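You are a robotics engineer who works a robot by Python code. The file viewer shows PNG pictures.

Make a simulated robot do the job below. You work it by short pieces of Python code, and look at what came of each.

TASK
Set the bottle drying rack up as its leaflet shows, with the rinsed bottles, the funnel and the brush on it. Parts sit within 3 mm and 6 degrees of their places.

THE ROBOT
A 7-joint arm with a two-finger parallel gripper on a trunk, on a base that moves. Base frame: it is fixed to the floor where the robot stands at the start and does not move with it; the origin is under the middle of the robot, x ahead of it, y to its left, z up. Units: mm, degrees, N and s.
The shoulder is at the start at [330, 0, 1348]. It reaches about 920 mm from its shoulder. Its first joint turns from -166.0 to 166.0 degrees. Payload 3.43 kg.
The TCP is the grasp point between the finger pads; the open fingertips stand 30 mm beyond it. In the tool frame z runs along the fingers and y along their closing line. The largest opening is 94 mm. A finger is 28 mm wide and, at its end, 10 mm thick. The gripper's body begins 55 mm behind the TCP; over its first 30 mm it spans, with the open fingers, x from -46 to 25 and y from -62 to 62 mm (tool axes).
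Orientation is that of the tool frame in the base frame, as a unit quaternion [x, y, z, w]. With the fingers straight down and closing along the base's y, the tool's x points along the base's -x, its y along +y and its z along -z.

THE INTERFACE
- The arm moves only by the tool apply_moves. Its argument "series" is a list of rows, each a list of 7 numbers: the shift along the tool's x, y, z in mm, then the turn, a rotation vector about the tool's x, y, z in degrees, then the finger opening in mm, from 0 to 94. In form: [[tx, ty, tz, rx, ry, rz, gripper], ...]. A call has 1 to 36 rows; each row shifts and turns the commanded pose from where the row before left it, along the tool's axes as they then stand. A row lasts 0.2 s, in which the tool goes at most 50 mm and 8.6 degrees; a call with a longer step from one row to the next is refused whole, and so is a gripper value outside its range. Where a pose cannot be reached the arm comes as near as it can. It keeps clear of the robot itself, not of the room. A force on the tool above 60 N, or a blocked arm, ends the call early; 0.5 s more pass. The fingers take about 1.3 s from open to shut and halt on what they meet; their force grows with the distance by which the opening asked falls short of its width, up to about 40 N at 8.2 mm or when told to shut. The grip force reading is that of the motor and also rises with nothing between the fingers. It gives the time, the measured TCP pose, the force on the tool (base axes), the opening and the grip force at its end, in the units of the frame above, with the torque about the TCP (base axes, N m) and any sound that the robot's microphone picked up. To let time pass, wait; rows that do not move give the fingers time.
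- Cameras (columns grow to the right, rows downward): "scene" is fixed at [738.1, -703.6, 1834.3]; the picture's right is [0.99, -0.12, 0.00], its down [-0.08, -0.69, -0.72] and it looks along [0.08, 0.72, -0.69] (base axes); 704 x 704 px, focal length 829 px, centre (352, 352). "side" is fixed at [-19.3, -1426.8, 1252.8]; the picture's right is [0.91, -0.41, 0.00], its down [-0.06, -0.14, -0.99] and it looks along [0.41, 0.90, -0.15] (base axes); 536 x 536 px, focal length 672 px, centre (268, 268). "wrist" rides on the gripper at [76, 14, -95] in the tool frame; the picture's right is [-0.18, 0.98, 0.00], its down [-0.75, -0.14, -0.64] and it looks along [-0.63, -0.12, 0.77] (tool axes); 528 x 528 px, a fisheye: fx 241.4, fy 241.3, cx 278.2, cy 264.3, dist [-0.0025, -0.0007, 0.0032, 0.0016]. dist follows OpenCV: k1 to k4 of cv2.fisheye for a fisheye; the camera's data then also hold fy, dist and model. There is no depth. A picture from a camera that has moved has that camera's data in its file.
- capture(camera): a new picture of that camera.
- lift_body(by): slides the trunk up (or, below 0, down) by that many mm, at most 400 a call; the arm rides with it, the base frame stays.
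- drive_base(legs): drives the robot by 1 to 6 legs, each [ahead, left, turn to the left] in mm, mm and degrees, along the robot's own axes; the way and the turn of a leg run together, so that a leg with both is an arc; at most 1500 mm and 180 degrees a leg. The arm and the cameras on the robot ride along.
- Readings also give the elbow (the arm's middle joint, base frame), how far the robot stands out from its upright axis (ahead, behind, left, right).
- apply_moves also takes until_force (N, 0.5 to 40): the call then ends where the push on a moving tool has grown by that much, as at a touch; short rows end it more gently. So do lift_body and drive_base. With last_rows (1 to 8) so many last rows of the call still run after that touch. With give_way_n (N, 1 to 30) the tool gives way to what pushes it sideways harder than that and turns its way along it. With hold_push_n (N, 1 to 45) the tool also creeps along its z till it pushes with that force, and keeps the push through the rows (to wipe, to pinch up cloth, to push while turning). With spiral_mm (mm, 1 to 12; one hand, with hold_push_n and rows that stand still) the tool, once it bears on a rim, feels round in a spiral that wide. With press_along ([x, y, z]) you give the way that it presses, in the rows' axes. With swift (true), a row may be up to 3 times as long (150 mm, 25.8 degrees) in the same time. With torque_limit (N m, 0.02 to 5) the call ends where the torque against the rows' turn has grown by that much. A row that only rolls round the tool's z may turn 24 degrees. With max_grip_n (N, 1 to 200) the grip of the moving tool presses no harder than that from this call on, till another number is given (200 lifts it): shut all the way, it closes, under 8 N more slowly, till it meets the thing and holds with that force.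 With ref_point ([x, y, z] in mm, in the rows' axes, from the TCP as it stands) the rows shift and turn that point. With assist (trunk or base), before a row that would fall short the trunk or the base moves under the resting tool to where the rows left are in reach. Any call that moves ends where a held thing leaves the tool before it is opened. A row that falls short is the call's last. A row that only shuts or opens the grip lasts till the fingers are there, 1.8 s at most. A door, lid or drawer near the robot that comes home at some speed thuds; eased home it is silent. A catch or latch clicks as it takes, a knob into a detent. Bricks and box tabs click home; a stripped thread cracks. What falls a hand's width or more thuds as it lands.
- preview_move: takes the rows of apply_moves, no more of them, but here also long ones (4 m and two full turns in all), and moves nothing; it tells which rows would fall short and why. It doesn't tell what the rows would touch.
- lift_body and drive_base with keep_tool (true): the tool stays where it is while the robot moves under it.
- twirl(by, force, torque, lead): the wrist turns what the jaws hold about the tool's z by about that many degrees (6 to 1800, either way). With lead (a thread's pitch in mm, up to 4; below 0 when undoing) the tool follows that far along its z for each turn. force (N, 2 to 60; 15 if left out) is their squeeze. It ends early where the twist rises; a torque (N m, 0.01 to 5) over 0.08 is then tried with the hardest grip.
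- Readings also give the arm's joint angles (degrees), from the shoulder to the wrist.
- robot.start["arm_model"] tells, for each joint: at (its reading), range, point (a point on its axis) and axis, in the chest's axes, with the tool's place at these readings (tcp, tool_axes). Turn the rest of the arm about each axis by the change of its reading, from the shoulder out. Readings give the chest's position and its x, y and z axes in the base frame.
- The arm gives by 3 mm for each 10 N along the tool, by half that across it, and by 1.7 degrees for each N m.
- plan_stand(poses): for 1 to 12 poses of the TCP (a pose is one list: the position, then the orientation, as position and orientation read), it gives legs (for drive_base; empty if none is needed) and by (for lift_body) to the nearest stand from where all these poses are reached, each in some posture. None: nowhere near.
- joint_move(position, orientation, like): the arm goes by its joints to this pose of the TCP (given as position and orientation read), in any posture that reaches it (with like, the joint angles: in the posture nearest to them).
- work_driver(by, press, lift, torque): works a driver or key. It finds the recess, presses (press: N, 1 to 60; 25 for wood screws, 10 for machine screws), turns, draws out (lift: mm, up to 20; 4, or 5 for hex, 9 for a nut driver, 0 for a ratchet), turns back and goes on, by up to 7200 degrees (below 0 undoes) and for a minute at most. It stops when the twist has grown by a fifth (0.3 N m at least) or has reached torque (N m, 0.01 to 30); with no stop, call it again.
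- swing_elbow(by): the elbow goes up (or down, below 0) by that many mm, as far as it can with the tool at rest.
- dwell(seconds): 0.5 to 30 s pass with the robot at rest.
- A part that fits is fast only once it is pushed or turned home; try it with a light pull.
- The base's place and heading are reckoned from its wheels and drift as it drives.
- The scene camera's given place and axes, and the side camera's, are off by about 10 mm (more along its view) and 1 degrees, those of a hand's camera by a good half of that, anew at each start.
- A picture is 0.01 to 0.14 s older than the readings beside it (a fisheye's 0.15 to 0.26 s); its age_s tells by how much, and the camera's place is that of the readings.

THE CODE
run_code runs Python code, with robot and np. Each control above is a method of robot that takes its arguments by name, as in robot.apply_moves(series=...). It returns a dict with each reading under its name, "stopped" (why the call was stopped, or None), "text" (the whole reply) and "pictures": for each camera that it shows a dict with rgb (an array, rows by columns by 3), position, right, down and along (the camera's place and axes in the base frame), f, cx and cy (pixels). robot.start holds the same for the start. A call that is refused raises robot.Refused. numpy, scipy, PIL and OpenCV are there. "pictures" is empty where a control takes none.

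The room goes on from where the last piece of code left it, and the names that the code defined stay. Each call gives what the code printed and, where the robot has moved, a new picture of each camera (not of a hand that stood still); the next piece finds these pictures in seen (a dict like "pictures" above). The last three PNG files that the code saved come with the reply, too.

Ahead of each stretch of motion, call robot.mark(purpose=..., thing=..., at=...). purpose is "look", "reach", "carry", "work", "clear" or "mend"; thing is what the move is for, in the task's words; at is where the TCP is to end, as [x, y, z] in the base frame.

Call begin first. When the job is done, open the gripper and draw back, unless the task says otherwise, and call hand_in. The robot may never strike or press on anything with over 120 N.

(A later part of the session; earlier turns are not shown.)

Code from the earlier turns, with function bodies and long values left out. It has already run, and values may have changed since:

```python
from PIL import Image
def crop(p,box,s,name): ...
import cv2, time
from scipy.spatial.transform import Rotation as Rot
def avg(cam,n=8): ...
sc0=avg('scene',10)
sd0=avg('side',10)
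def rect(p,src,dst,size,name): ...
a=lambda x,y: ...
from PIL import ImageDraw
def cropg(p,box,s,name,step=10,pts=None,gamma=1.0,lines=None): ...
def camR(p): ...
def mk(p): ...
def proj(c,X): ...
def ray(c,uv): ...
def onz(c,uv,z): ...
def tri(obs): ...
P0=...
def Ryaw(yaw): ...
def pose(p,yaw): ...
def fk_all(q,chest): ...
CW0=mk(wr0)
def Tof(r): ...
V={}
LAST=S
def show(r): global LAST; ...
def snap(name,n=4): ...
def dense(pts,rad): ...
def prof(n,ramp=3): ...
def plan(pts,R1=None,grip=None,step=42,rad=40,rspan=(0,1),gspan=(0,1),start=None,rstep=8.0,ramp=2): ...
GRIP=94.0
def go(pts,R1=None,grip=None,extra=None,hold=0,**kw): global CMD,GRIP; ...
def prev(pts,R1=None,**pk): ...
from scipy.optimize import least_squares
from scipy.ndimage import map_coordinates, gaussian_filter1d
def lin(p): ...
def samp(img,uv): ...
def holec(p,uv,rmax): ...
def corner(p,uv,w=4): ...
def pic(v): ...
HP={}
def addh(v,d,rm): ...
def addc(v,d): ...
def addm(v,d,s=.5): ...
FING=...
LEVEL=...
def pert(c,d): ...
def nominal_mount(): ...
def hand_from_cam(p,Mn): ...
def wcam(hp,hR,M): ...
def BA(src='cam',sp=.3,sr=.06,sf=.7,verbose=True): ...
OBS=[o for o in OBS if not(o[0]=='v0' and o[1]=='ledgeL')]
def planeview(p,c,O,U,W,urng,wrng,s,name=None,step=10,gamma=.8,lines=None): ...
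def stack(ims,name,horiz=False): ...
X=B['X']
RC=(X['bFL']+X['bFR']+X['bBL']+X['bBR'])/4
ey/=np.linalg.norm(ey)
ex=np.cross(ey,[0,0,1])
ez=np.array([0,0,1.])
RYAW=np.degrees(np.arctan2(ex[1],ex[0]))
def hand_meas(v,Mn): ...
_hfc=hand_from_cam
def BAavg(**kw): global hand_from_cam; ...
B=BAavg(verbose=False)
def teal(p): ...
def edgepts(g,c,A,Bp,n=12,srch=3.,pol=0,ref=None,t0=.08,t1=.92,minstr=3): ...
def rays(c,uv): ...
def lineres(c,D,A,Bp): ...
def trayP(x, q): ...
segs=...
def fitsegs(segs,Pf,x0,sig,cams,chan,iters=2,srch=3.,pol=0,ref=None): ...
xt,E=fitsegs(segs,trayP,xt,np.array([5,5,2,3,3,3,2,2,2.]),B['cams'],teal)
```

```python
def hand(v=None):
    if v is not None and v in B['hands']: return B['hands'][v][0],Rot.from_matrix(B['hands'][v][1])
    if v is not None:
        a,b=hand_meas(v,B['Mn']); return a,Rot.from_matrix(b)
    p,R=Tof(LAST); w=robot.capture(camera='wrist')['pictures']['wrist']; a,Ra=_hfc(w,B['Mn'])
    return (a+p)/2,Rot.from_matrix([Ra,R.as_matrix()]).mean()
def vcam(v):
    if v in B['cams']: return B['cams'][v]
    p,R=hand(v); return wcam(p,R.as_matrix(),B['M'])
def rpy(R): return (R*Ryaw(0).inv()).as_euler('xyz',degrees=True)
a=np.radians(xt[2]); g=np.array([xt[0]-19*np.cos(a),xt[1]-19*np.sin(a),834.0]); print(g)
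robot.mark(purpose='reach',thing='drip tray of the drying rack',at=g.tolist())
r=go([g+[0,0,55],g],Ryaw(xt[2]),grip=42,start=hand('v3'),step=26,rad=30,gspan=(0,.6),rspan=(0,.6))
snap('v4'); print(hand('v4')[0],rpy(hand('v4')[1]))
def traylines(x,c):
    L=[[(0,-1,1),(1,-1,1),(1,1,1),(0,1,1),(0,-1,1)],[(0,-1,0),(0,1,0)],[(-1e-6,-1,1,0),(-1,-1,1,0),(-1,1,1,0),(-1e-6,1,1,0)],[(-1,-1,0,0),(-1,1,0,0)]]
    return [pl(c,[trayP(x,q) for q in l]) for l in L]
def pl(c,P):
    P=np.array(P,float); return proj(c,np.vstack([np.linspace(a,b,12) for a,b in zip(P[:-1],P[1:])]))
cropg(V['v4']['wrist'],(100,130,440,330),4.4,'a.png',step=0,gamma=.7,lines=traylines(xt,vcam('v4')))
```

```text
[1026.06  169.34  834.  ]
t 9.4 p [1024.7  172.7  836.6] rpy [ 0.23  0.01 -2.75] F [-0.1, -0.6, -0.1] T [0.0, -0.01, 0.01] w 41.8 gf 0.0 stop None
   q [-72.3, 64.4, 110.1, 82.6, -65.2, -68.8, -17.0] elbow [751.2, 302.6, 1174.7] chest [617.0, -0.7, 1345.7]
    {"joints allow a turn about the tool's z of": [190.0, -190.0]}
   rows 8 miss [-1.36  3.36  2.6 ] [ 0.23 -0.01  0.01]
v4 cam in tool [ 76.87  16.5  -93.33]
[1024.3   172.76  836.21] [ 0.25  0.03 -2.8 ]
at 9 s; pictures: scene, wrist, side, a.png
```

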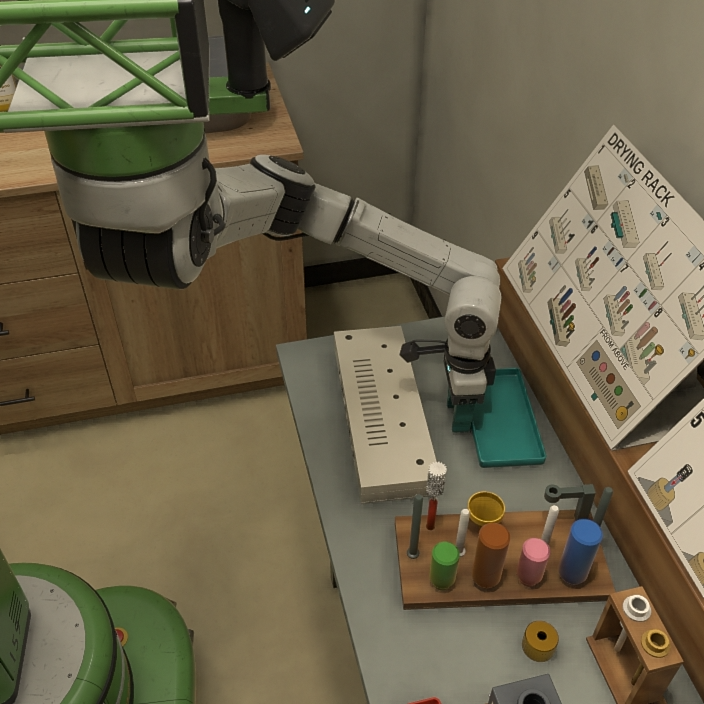

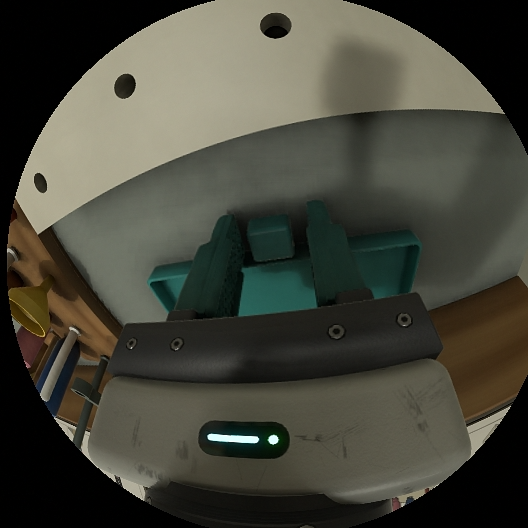

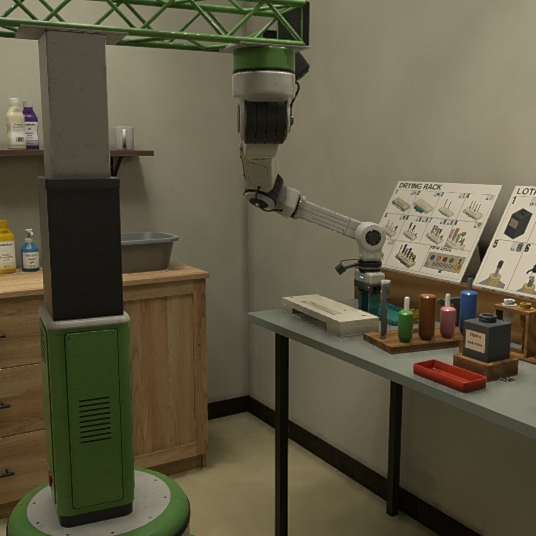

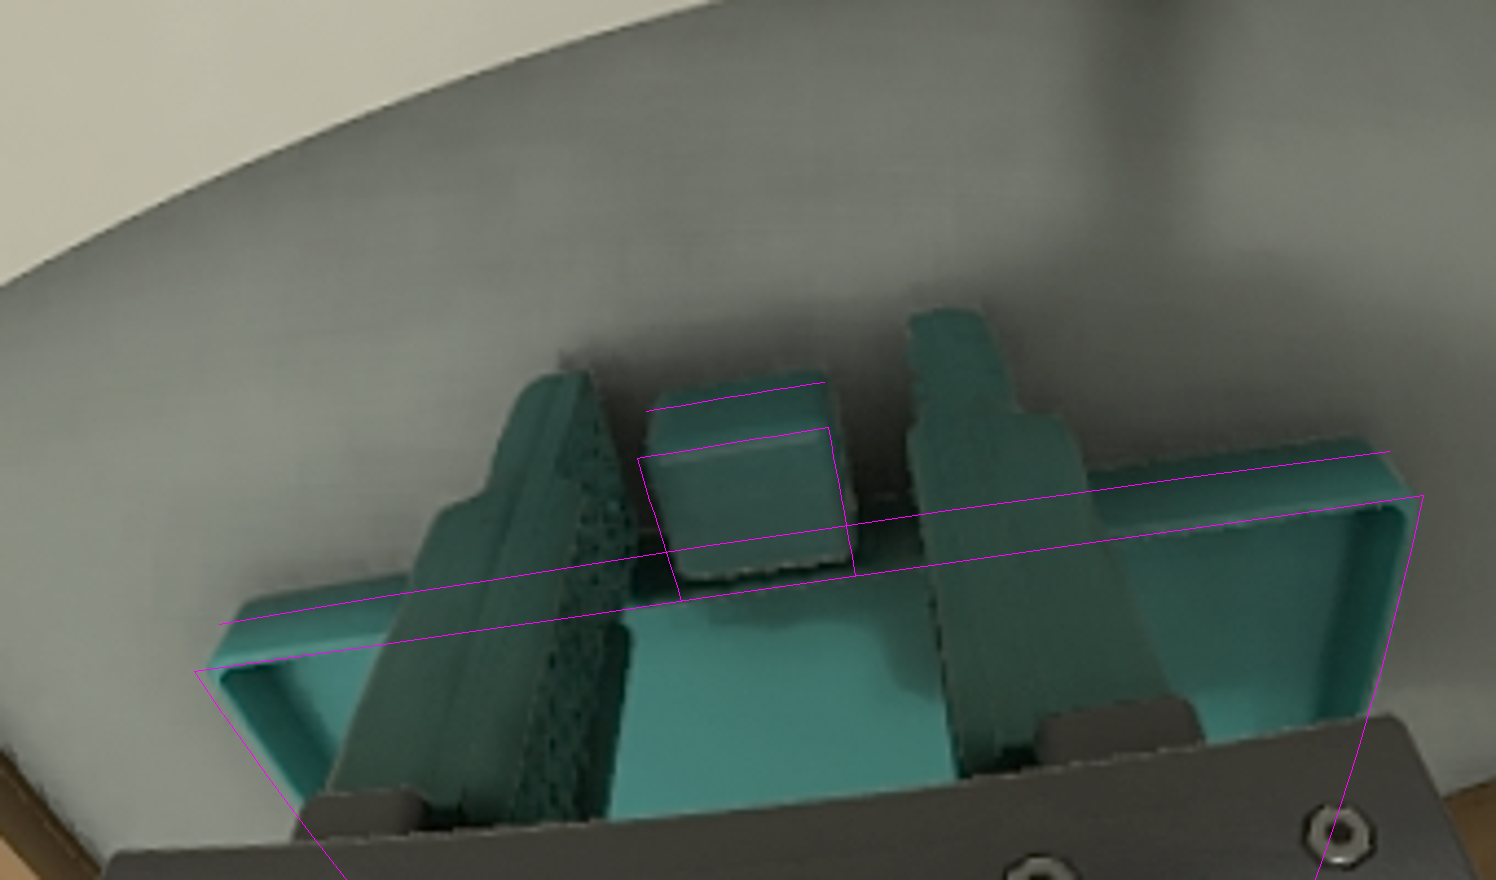

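```python
def addholes(v,names,rad=dict(h1=4.5,h2=4.5,h3=4.5,h4=4.5,hF=5.6,hB=5.6),c=None):
    c=c or vcam(v); p=pic(v); g=p['f32'].mean(2)
    for n in names:
        C=B['X'][n].copy(); z=C[2]; r0=rad[n]
        # coarse: best dark-disc offset
        an=np.linspace(0,2*np.pi,40,endpoint=False); U=np.c_[np.cos(an),np.sin(an),0*an]; best=(-1e9,)
        for dx in np.arange(-4,4.1,.5):
            for dy in np.arange(-4,4.1,.5):
                Q=C+[dx,dy,0]; s=(samp(g,proj(c,Q+U*(r0+1)))-samp(g,proj(c,Q+U*(r0-1)))).mean()
                if s>best[0]: best=(s,Q)
        C=best[1]
        for it in range(2):
            pts=[]
            for u in U:
                t=np.arange(r0-2,r0+2.01,.05); val=samp(g,proj(c,C+t[:,None]*u)); gr=gaussian_filter1d(val,5,order=1); i=np.argmax(gr)
                w=np.clip(gr-gr[i]*.4,0,None)
                if val[-5:].mean()-val[:i+1].min()>20 and 3<i<len(t)-4: pts.append((C+(w@t/w.sum())*u)[:2])
            pts=np.array(pts)
            s=least_squares(lambda x:np.linalg.norm(pts-x[:2],axis=1)-x[2],[C[0],C[1],r0],loss='soft_l1',f_scale=.15); C=np.r_[s.x[:2],z]
        print(v,n,'off',(C-B['X'][n])[:2],'r %.2f'%s.x[2],'n',len(pts),'rms %.2f'%s.fun.std())
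        OBS[:]=[o for o in OBS if not(o[0]==v and o[1]==n)]
        if len(pts)>24 and s.fun.std()<.35: OBS.append((v,n,proj(c,C),.2))
for v,ns in (('v2',['hF','h4','h3']),('v3',['hF','h4','h3','h2','h1']),('v4',['hF','h4','h3'])): addholes(v,ns)
addc('v4',dict(bBR=proj(vcam('v4'),B['X']['bBR'])))
print(OBS[-1])
cropg(V['v4']['wrist'],(0,160,130,440),4.5,'a.png',gamma=.7,pts=[OBS[-1][2]])
cropg(V['v4']['wrist'],(200,185,345,285),10,'b.png',gamma=.6)
cropg(V['v4']['wrist'],(245,0,305,55),14,'c.png',gamma=.6)
```

```text
v2 hF off [0.12 0.1 ] r 6.04 n 40 rms 0.16
v2 h4 off [0.06 0.2 ] r 5.01 n 40 rms 0.15
v2 h3 off [ 0.02 -0.14] r 5.06 n 40 rms 0.23
v3 hF off [ 0.02 -0.1 ] r 6.06 n 40 rms 0.11
v3 h4 off [-0.02  0.  ] r 5.15 n 40 rms 0.10
v3 h3 off [0.05 0.01] r 5.07 n 40 rms 0.11
v3 h2 off [0.03 0.03] r 5.20 n 40 rms 0.10
v3 h1 off [-0.03  0.07] r 5.16 n 40 rms 0.12
v4 hF off [-0.5   2.57] r 6.10 n 40 rms 0.10
v4 h4 off [-0.37  1.24] r 5.14 n 40 rms 0.04
v4 h3 off [-0.48  0.37] r 5.16 n 40 rms 0.05
corner moved v4 bBR [ 1.08 -2.27]
('v4', 'bBR', array([ 36.31, 236.65]), 0.35)
at 9 s; pictures: a.png, b.png, c.png
```

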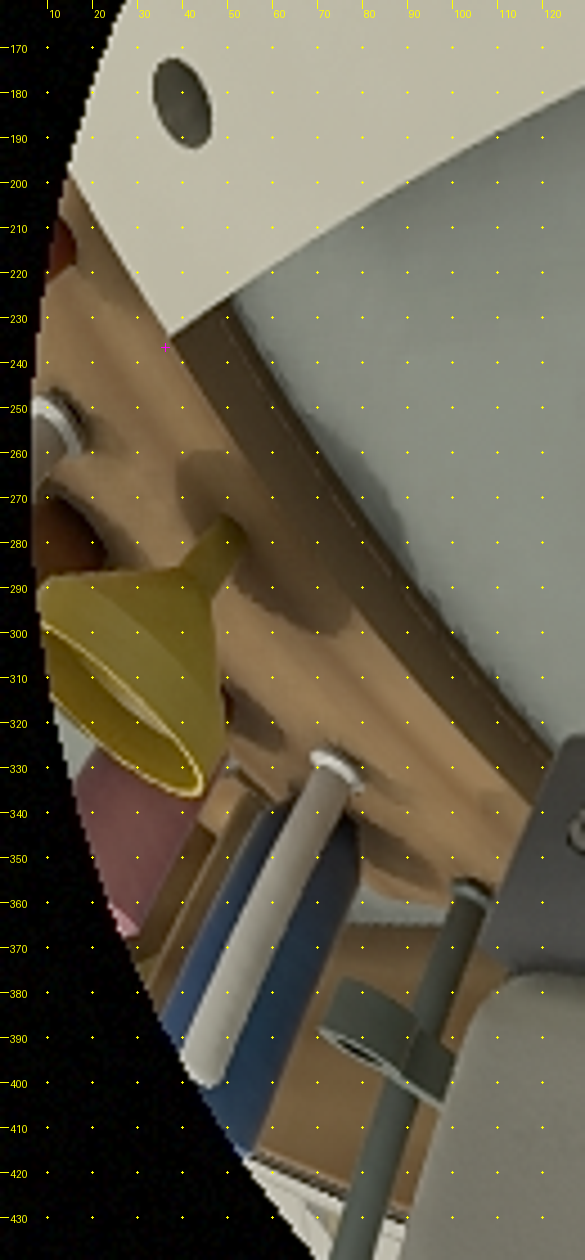

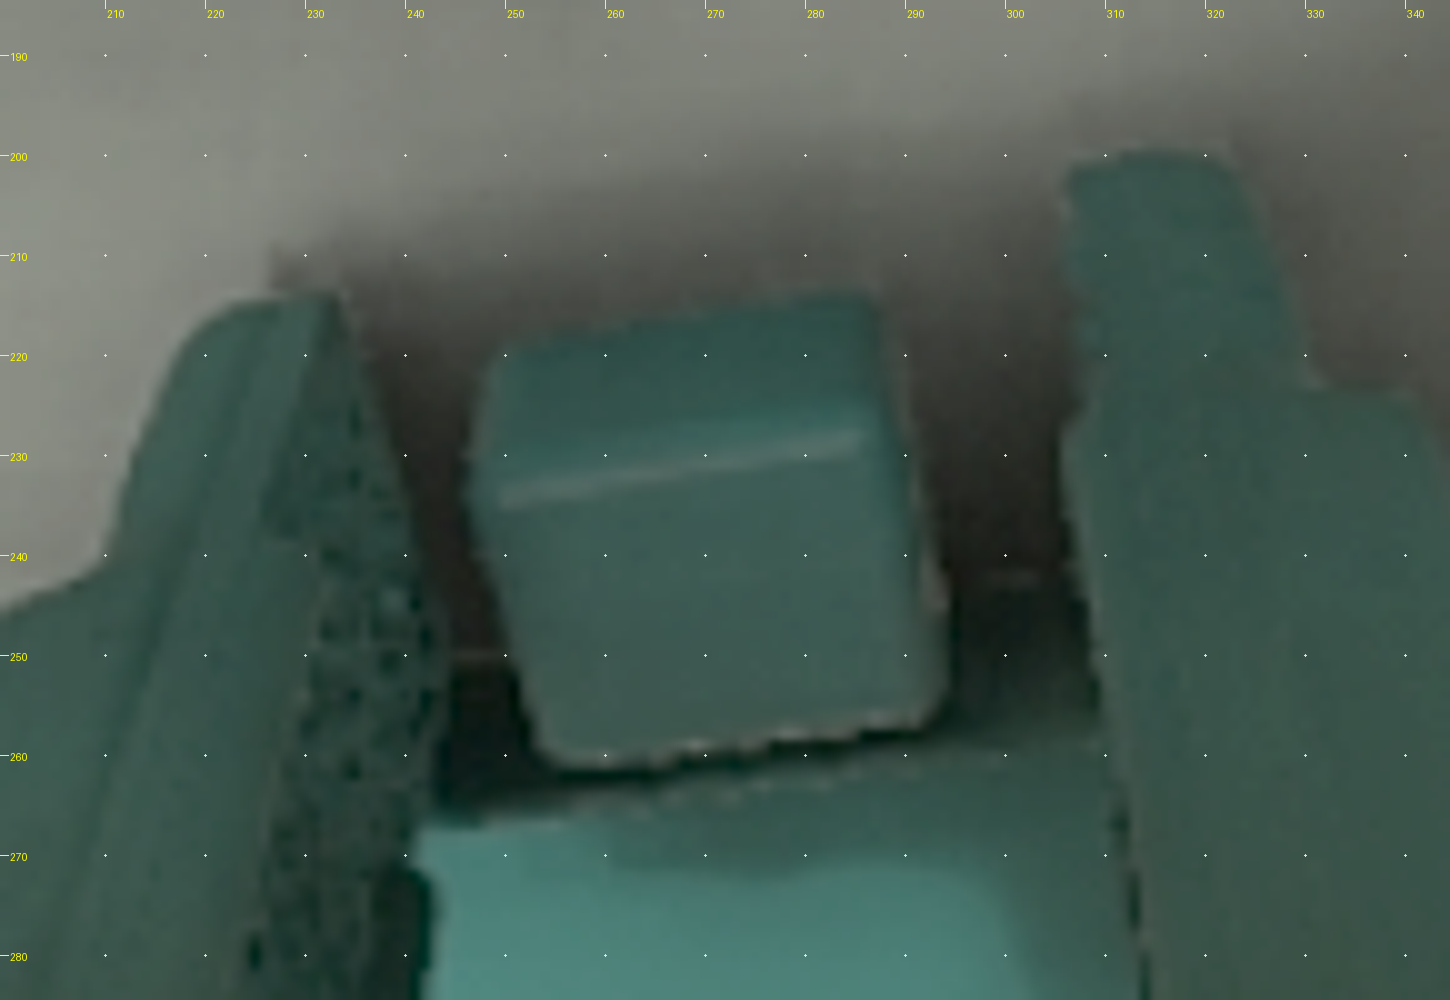

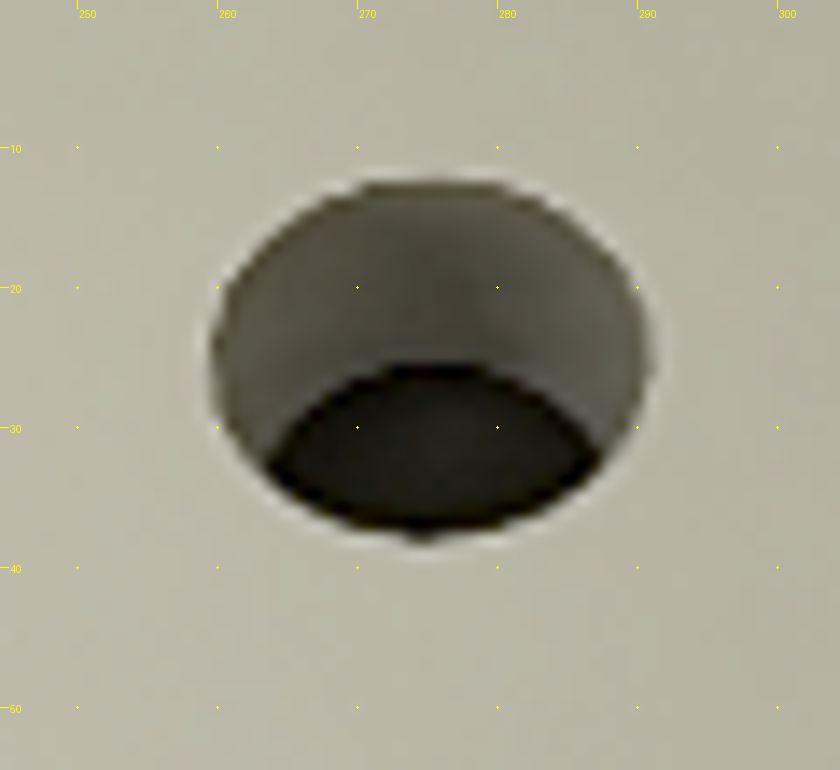

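```python
OBS.pop(); addm('v4',dict(bBR=(37.3,234.6)),.35); addm('v4',dict(ring=(78,392.6)),.6)
FING+= [(1,-1,41.8,(233.3,213.4)),(-1,-1,41.8,(244.5,249)),(1,1,41.8,(305.5,200.9))]
B=BAavg()
segs4=segs+[('v4',(0,-.9,0),(0,-.5,0)),('v4',(0,.5,0),(0,.9,0)),('v4',(.05,1,1),(.5,1,1)),('v4',(.05,-1,1),(.4,-1,1)),('v4',(-1,-.9,0,0),(-1,.9,0,0)),('v4',(-.95,-1,1,0),(-.3,-1,1,0)),('v4',(-.95,1,1,0),(-.3,1,1,0))]
xt,E=fitsegs(segs4,trayP,xt,np.array([5,5,2,3,3,3,2,2,2.]),B['cams'],teal)
hp,hR=hand('v4'); print(hp,rpy(hR)); print('tray front mid in tool',hR.inv().apply(trayP(xt,(0,0,1))-hp))
for uv in [(245.8,233.5),(253,259),(290.8,227),(294.3,254)]:
    print(onz(B['M'],uv,hp[2]-xt[3]+1))
```

```text
cam cost 35.72401058396358 n 294 132 mount [-3.16 -0.04 -0.5  -0.05  0.01 -0.38] sd [0.44 0.26 0.57 0.07 0.14 0.09] [ 73.17  16.34 -94.39]
scene [ 3.84 -3.47  1.82 -0.6   0.02 -0.31] side [10.04 -3.88 -6.46 -0.33  0.18  0.18]
v0 [ 2.3   0.84  0.05  0.02 -0.01 -0.01]
v1 [-0.22  0.15 -0.    0.04  0.03  0.02]
v2 [ 0.36 -0.48  0.01 -0.06 -0.04  0.02]
v3 [-0.47  0.49 -0.54  0.06  0.02 -0.04]
v4 [ 0.28 -0.16  0.45 -0.05  0.02 -0.01]
bBL [961.06 367.16 839.72] [0.71 0.87 0.69]
bBR [965.69  25.85 839.72] [0.51 0.48 0.69]
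bFL [841.32 364.82 839.72] [0.88 1.22 0.69]
bFR [845.47  24.02 839.72] [0.53 0.48 0.69]
bFRb [845.68  24.55 798.67] [0.66 0.81 1.21]
blue [1116.69 -141.55  925.73] [1.1  1.08 1.1 ]
boardFL [890.63 -14.62 813.65] [0.63 0.61 0.91]
boardFR [ 879.99 -154.39  813.66] [0.71 0.59 0.92]
brown [ 996.58 -133.35  925.7 ] [0.74 0.59 1.04]
brush [938.84 -38.4  950.58] [0.61 0.67 1.07]
funnel [1012.75  -49.37  865.28] [0.72 0.68 1.07]
g1 [905.91 -81.28 951.37] [0.51 0.54 0.95]
g2 [1153.67 -100.55  951.37] [1.16 1.23 1.01]
green [ 936.88 -128.8   888.48] [0.61 0.56 0.96]
h1 [923.75 318.36 839.72] [0.6  0.64 0.69]
h2 [924.47 258.01 839.72] [0.54 0.51 0.69]
h3 [925.2  197.68 839.72] [0.48 0.41 0.69]
h4 [926.03 137.56 839.72] [0.45 0.36 0.69]
hB [865.35 347.76 839.72] [0.68 0.85 0.69]
hF [940.04  60.56 839.71] [0.46 0.37 0.69]
leafBL [1146.72  405.86  920.9 ] [1.64 2.29 1.75]
leafBR [1198.13  -11.36  920.02] [1.59 1.92 2.06]
ledgeL [1141.9   438.12  915.58] [1.66 2.51 1.79]
pink [1056.67 -137.43  888.43] [0.86 0.67 0.97]
ring [1104.51  -51.01  891.12] [0.69 0.59 0.88]
tableFL [739.33 387.27 798.54] [1.15 2.   1.27]
w1 [970.72 -85.72 914.43] [0.64 0.57 0.95]
w2 [1089.61  -95.1   914.45] [0.92 0.7  0.96]
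v0 rms 0.10 []
v1 rms 0.21 []
v2 rms 0.18 []
v3 rms 0.21 []
v4 rms 0.12 []
scene rms 0.19 []
side rms 0.30 []
fing [-0.69 -1.09  0.36  1.22  0.06 -0.45 -0.38  0.5   0.16 -0.92  0.96  0.84 -0.77 -0.02  0.17 -0.7   0.97  1.4  -0.59 -0.09]
[1045.76  168.97   -2.59  814.95  198.1   102.55   24.73   24.74   16.55]
[('v3', 12, np.float64(0.03), np.float64(0.21)), ('v3', 12, np.float64(0.29), np.float64(0.17)), ('v3', 12, np.float64(0.39), np.float64(0.14)), ('v3', 12, np.float64(-0.39), np.float64(0.17)), ('v3', 12, np.float64(0.25), np.float64(0.1)), ('v3', 12, np.float64(0.39), np.float64(0.09)), ('v3', 12, np.float64(-0.04), np.float64(0.16)), ('v2', 12, np.float64(0.01), np.float64(0.14)), ('v2', 12, np.float64(0.08), np.float64(0.12)), ('v2', 12, np.float64(0.7), np.float64(0.37)), ('v2', 12, np.float64(0.08), np.float64(0.07)), ('v2', 12, np.float64(-0.67), np.float64(0.2)), ('v2', 12, np.float64(0.82), np.float64(0.09)), ('scene', 12, np.float64(0.04), np.float64(0.14)), ('scene', 12, np.float64(0.16), np.float64(0.13)), ('scene', 12, np.float64(-0.22), np.float64(0.12)), ('scene', 12, np.float64(0.08), np.float64(0.11)), ('v1', 12, np.float64(-0.09), np.float64(0.1)), ('v1', 3, np.float64(-0.65), np.float64(0.07)), ('v1', 9, np.float64(0.85), np.float64(0.65)), ('v4', 9, np.float64(-0.92), np.float64(0.14)), ('v4', 12, np.float64(-0.74), np.float64(0.18)), ('v4', 12, np.float64(0.09), np.float64(0.09)), ('v4', 12, np.float64(0.47), np.float64(0.09)), ('v4', 12, np.float64(-0.14), np.float64(0.11)), ('v4', 12, np.float64(-0.17), np.float64(0.15)), ('v4', 12, np.float64(-0.04), np.float64(0.52))]
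[1024.67  172.59  836.73] [ 0.19  0.05 -2.8 ]
tray front mid in tool [-21.27  -2.66  21.76]
[  2.85 -15.42  22.78]
[-16.29 -15.81  22.78]
[ 2.48 10.78 22.78]
[-16.96  10.06  22.78]
at 9 s; pictures: none, as the robot has not moved
```

```python
def rows(series,**kw):
    global GRIP
    r=robot.apply_moves(series=[[float(v) for v in s] for s in series],**kw); GRIP=float(series[-1][6]); show(r); return r
r=rows([[-1.5,-3.0,3.5,0,0,0,36],[0,0,0,0,0,0,0]])
snap('v5'); hp,hR=hand('v5'); print(hp,rpy(hR))
addholes('v5',['hF','h4','h3'])
cropg(V['v5']['wrist'],(100,130,440,330),4.4,'a.png',step=0,gamma=.7,lines=traylines(xt,vcam('v5')))
```

```text
t 10.5 p [1025.9  168.6  833.6] rpy [ 0.23  0.01 -2.75] F [-0.5, 0.3, -0.3] T [0.01, 0.08, 0.01] w 24.9 gf 40.5 stop None
   q [-71.7, 63.9, 110.0, 82.0, -65.0, -68.7, -17.1] elbow [752.5, 296.0, 1175.4] chest [617.0, -0.7, 1345.7]
    {"joints allow a turn about the tool's z of": [190.0, -190.0]}
v5 cam in tool [ 76.23  15.64 -93.53]
[1025.84  168.2   833.35] [ 0.21  0.06 -2.75]
v5 hF off [-0.5  -2.29] r 6.26 n 40 rms 0.11
v5 h4 off [-0.86 -1.3 ] r 5.31 n 40 rms 0.05
v5 h3 off [-1.01 -0.37] r 5.33 n 40 rms 0.04
at 11 s; pictures: scene, wrist, side, a.png
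```

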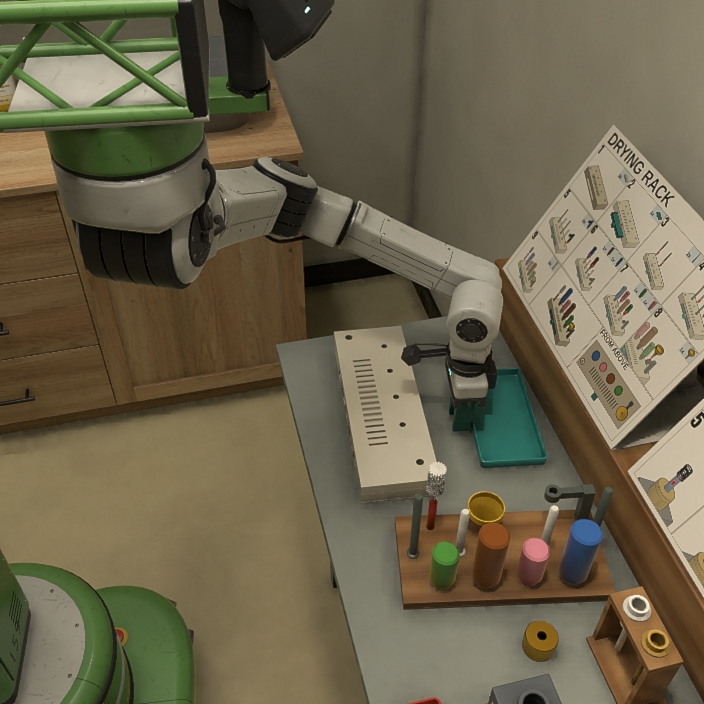

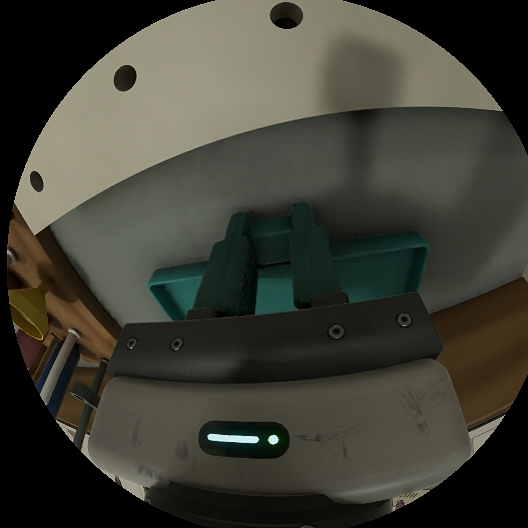

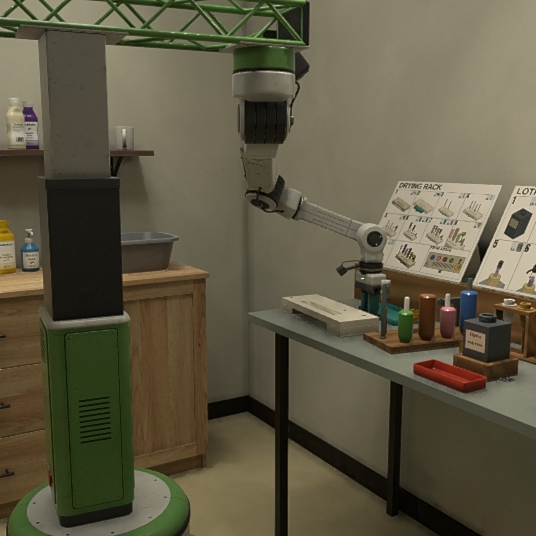

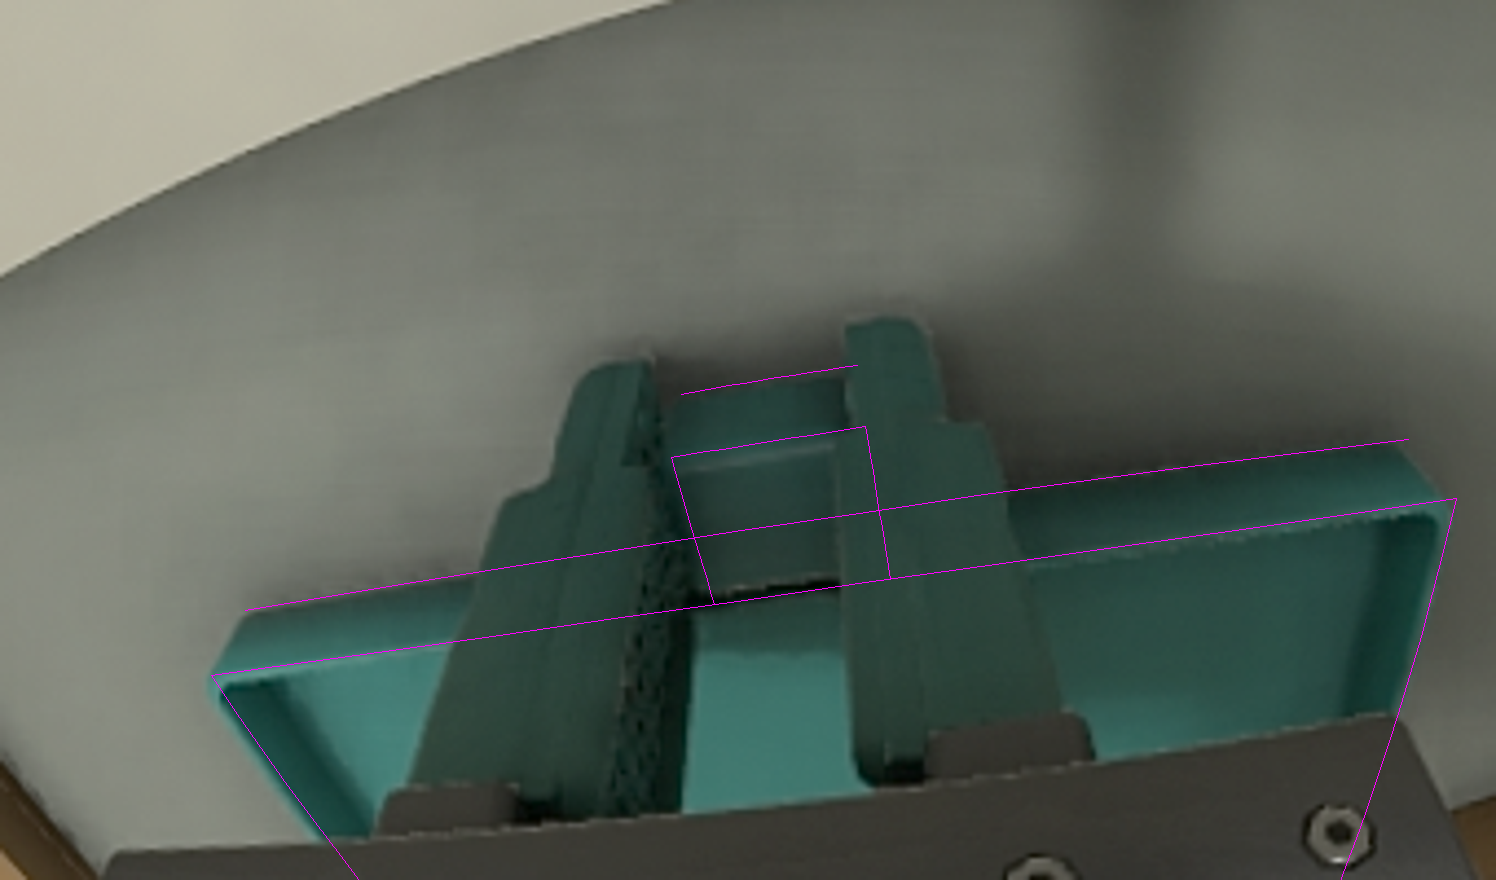

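```python
def BAavg(sp=.7,sr=.1,**kw):
    global hand_from_cam
    def h(p,Mn):
        v=[k for k in V if V[k]['wrist'] is p][0]; a,Ra=_hfc(p,Mn)
        return (a+V[v]['p'])/2,Rot.from_matrix([Ra,V[v]['R'].as_matrix()]).mean().as_matrix()
    hand_from_cam=h
    try: return BA('cam',sp,sr,**kw)
    finally: hand_from_cam=_hfc
def addcp(v,names):
    for n in names:
        u=proj(vcam(v),B['X'][n]); c=corner(pic(v),u,5); c=corner(pic(v),c,4)
        print(v,n,'corner off',c-u)
        OBS[:]=[o for o in OBS if not(o[0]==v and o[1]==n)]
        if np.linalg.norm(c-u)<4 and np.linalg.norm(c-u)>1e-3: OBS.append((v,n,c,.35))
addcp('v5',['bBR'])
B=BAavg(verbose=False)
for v in ('v1','v2','v3','v4','v5'):
    print(v,hand(v)[0],rpy(hand(v)[1]),'tcp-',V[v]['p']-hand(v)[0],'cam-',_hfc(V[v]['wrist'],B['Mn'])[0]-hand(v)[0])
def rackframe():
    global RC,ex,ey,RYAW,X
    X=B['X']; RC=(X['bFL']+X['bFR']+X['bBL']+X['bBR'])/4
    ey=(X['bFL']+X['bBL']-X['bFR']-X['bBR']+2*(X['h1']-X['h4'])); ey[2]=0; ey/=np.linalg.norm(ey); ex=np.cross(ey,[0,0,1])
    RYAW=np.degrees(np.arctan2(ex[1],ex[0])); print('rack',RC,RYAW,{n:(round(float((X[n]-RC)@ex),1),round(float((X[n]-RC)@ey),1)) for n in LEVEL[0]})
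rackframe()
xt,E=fitsegs(segs4,trayP,xt,np.array([5,5,2,3,3,3,2,2,2.]),B['cams'],teal)
stack([planeview(pic(v),B['cams'][v],X['bFR'],ex,-ez,(-10,130),(-6,48),7,step=5) for v in ('v1','v2','scene','side')],'a.png')
a=np.radians(xt[2]); e1=np.array([np.cos(a),np.sin(a),0]); O=trayP(xt,(0,-1,1)); O[2]=RC[2]-40
stack([planeview(pic(v),B['cams'][v],O,e1,-ez,(-10,115),(-25,8),8,step=5) for v in ('v1','v2','scene','side')],'b.png')
```

```text
v5 bBR corner off [-1.42  0.92]
cam cost 33.75006818891845 n 308 138 mount [-3.02  0.07 -0.49 -0.05 -0.07 -0.4 ] sd [0.46 0.28 0.57 0.08 0.15 0.11] [ 73.29  16.33 -94.32]
v1 [ 905.34 -291.79 1033.73] [ 0.05  0.11 -0.08] tcp- [ 0.06 -0.41  0.07] cam- [ 0.5  -0.24 -0.2 ]
v2 [ 951.34 -110.66 1030.69] [-0.22 -0.16 -1.15] tcp- [-0.24  0.86 -0.39] cam- [-0.49  0.27  0.15]
v3 [1001.57  159.44  959.87] [ 0.08  0.04 -2.81] tcp- [ 0.43 -0.44 -0.07] cam- [ 1.01 -0.3   0.87]
v4 [1024.53  172.47  837.25] [ 0.21  0.04 -2.78] tcp- [ 0.17  0.23 -0.65] cam- [-0.45  0.46 -1.2 ]
v5 [1026.21  168.45  832.62] [ 0.2   0.02 -2.82] tcp- [-0.31  0.15  0.98] cam- [-0.41 -0.52  0.57]
rack [903.24 195.18 840.18] 0.7802006466592883 {'hB': (-36.0, 152.6), 'h1': (21.9, 122.5), 'h2': (21.9, 62.2), 'h3': (21.8, 2.0), 'h4': (21.9, -58.1), 'hF': (34.9, -135.2), 'bFL': (-59.8, 169.9), 'bBL': (59.8, 170.7), 'bFR': (-60.1, -170.4), 'bBR': (60.1, -170.2)}
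[1045.43  168.88   -2.57  815.7   197.8   102.46   24.66   24.66   16.55]
[('v3', 12, np.float64(-0.01), np.float64(0.19)), ('v3', 12, np.float64(0.28), np.float64(0.15)), ('v3', 12, np.float64(0.36), np.float64(0.12)), ('v3', 12, np.float64(-0.36), np.float64(0.17)), ('v3', 12, np.float64(0.21), np.float64(0.1)), ('v3', 12, np.float64(0.41), np.float64(0.05)), ('v3', 12, np.float64(-0.08), np.float64(0.12)), ('v2', 12, np.float64(0.02), np.float64(0.15)), ('v2', 12, np.float64(0.11), np.float64(0.1)), ('v2', 12, np.float64(0.67), np.float64(0.36)), ('v2', 12, np.float64(0.09), np.float64(0.06)), ('v2', 12, np.float64(-0.58), np.float64(0.19)), ('v2', 12, np.float64(0.84), np.float64(0.07)), ('scene', 12, np.float64(0.03), np.float64(0.11)), ('scene', 12, np.float64(0.24), np.float64(0.14)), ('scene', 12, np.float64(-0.13), np.float64(0.12)), ('scene', 12, np.float64(0.09), np.float64(0.13)), ('v1', 12, np.float64(-0.04), np.float64(0.13)), ('v1', 7, np.float64(-0.65), np.float64(0.2)), ('v1', 8, np.float64(0.65), np.float64(0.16)), ('v4', 9, np.float64(-0.92), np.float64(0.26)), ('v4', 12, np.float64(-0.7), np.float64(0.13)), ('v4', 12, np.float64(0.04), np.float64(0.07)), ('v4', 12, np.float64(0.43), np.float64(0.13)), ('v4', 12, np.float64(-0.12), np.float64(0.09)), ('v4', 12, np.float64(-0.17), np.float64(0.14)), ('v4', 12, np.float64(0.11), np.float64(0.8))]
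at 11 s; pictures: a.png, b.png
```

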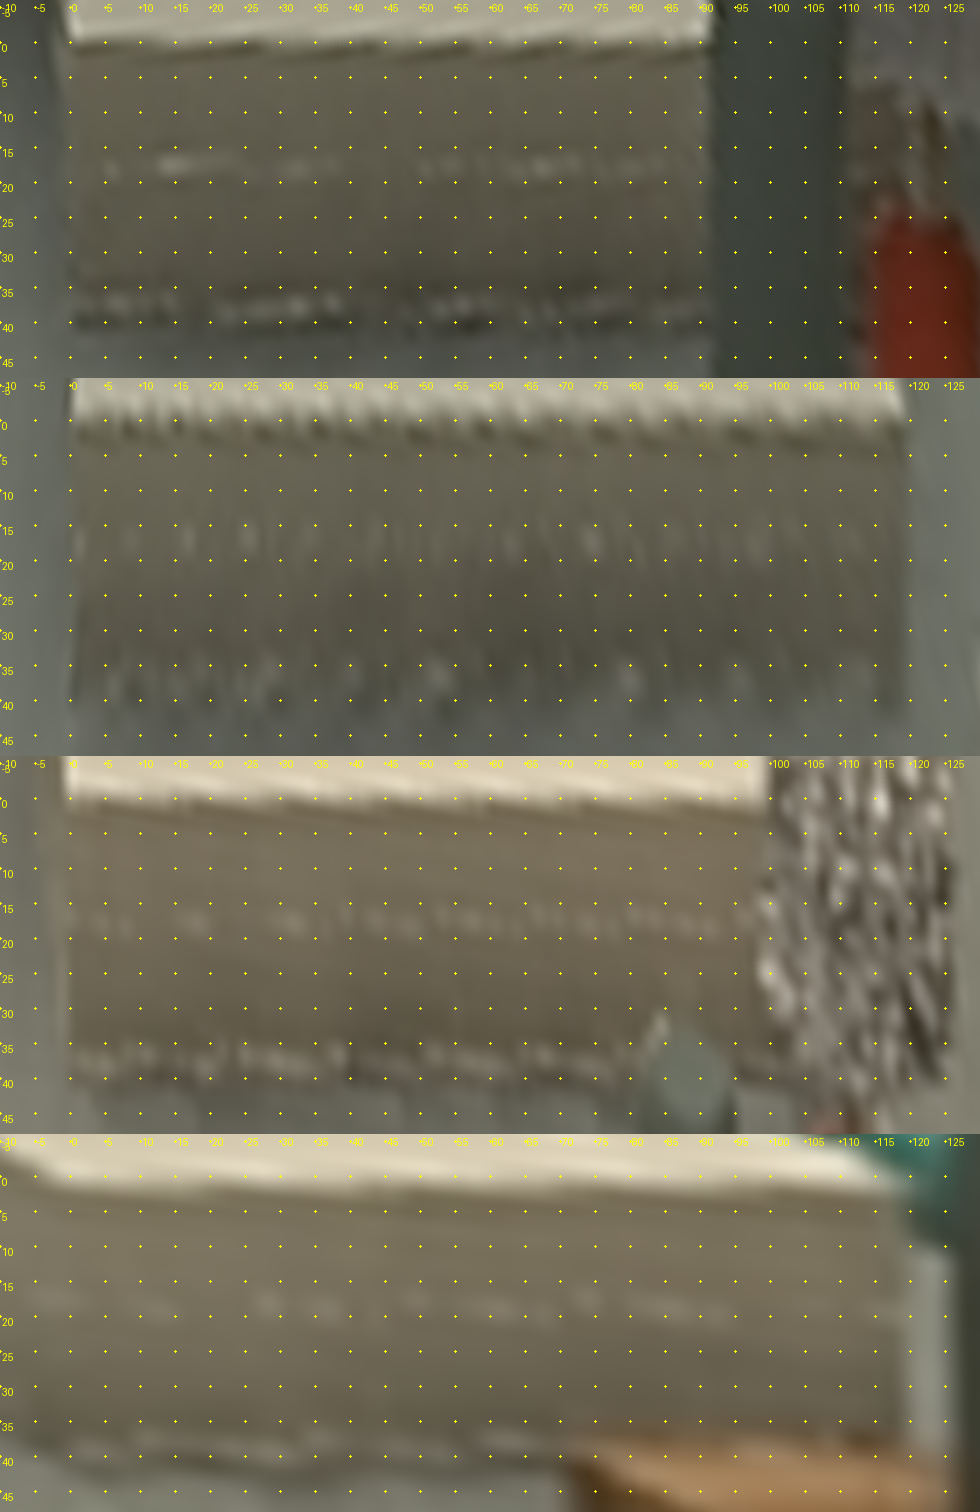

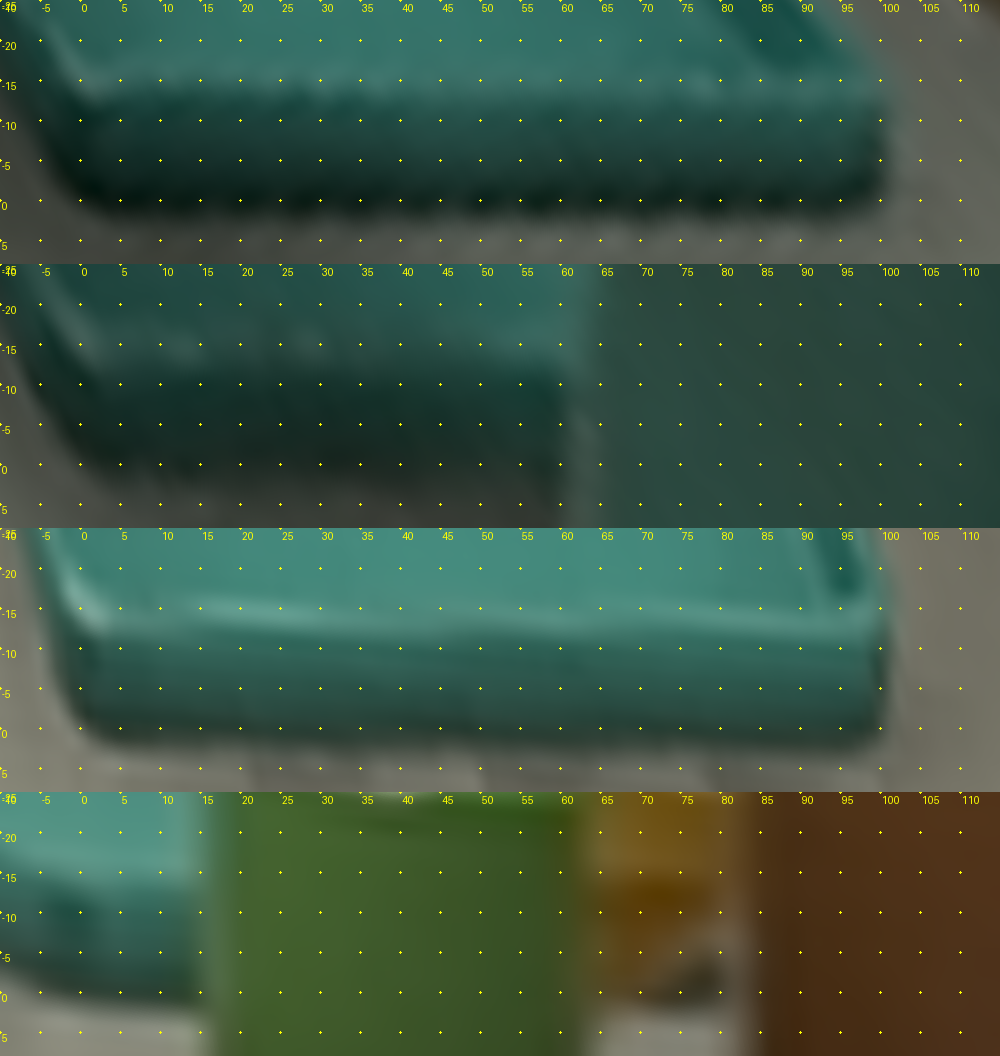

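```python
hp,hR=hand('v5'); RT=Rot.from_euler('z',RYAW-rpy(hR)[2],degrees=True)*hR
pre=RC-(60+10+103+20)*ex; pre[2]=838.5; print(pre)
path=[hp+[-3,0,75],[pre[0]-8,pre[1],hp[2]+75],pre]
prev(path,RT,start=(hp,hR),rad=[(30,35),(35,35)],step=36)
```

```text
[710.26 192.55 838.5 ]
15 every row is in reach
at 11 s; pictures: scene, wrist, side
```

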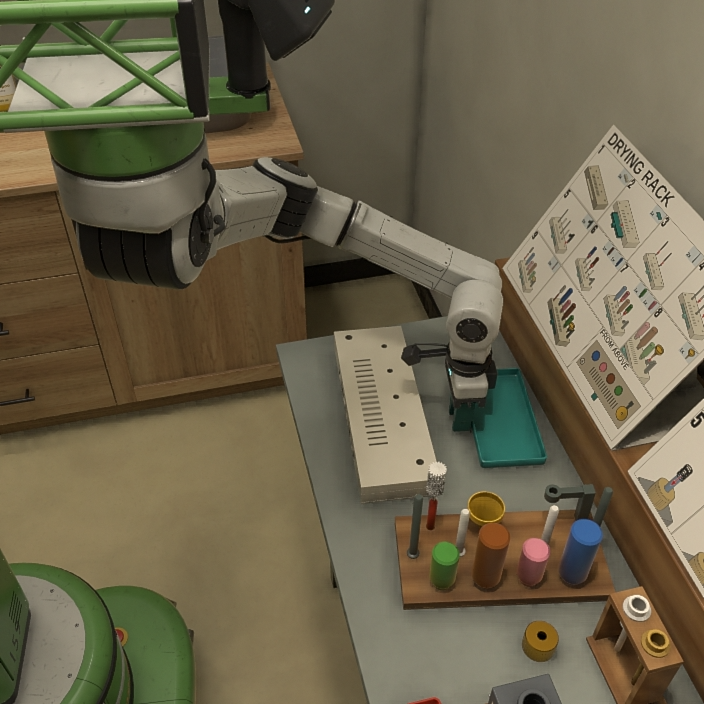

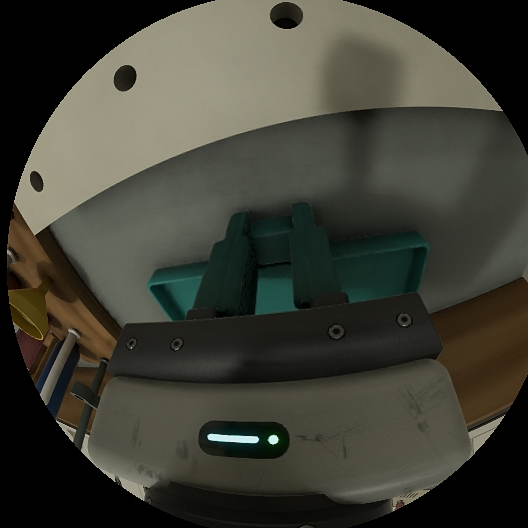

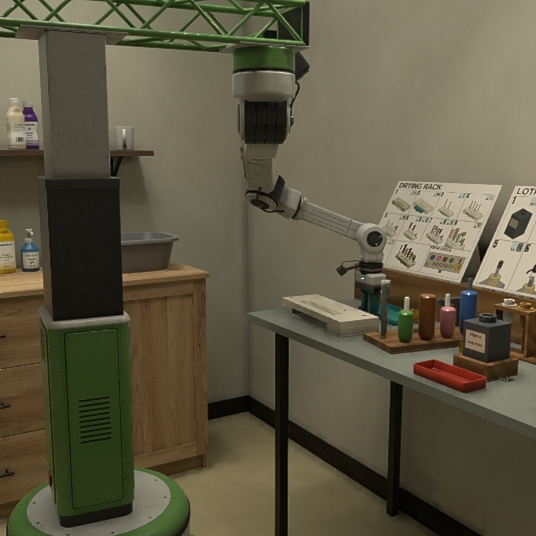

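```python
robot.mark(purpose='carry',thing='drip tray',at=[824,194,837])
r=go([hp+[-3,0,80],[850,186,hp[2]+80]],RT,start=(hp,hR),rad=[(35,35)],step=36,rspan=(.25,1))
snap('v6'); print(hand('v6')[0],rpy(hand('v6')[1]))
d=np.abs(V['v6']['wrist']['f32']-V['v5']['wrist']['f32'])
cropg(np.dstack([V['v6']['wrist']['rgb'][...,0],V['v5']['wrist']['rgb'][...,0],V['v5']['wrist']['rgb'][...,0]]),(100,130,440,330),4.4,'a.png',step=0,gamma=.6)
```

```text
t 12.9 p [852.8 183.4 910.2] rpy [-0.23  0.12  1.03] F [-0.3, 0.5, -1.1] T [0.0, 0.02, -0.01] w 24.9 gf 40.0 stop None
   q [-99.3, 74.9, 119.9, 118.0, -61.4, -72.4, -28.4] elbow [593.3, 354.0, 1233.1] chest [616.9, -0.7, 1345.9]
    {"joints allow a turn about the tool's z of": [70.0, -190.0]}
   rows 9 miss [ 2.8  -2.6  -2.42] [-0.42  0.09  0.25]
v6 cam in tool [ 76.83  15.11 -94.5 ]
[852.69 182.97 910.62] [-0.11  0.03  1.  ]
at 13 s; pictures: scene, wrist, side, a.png
```

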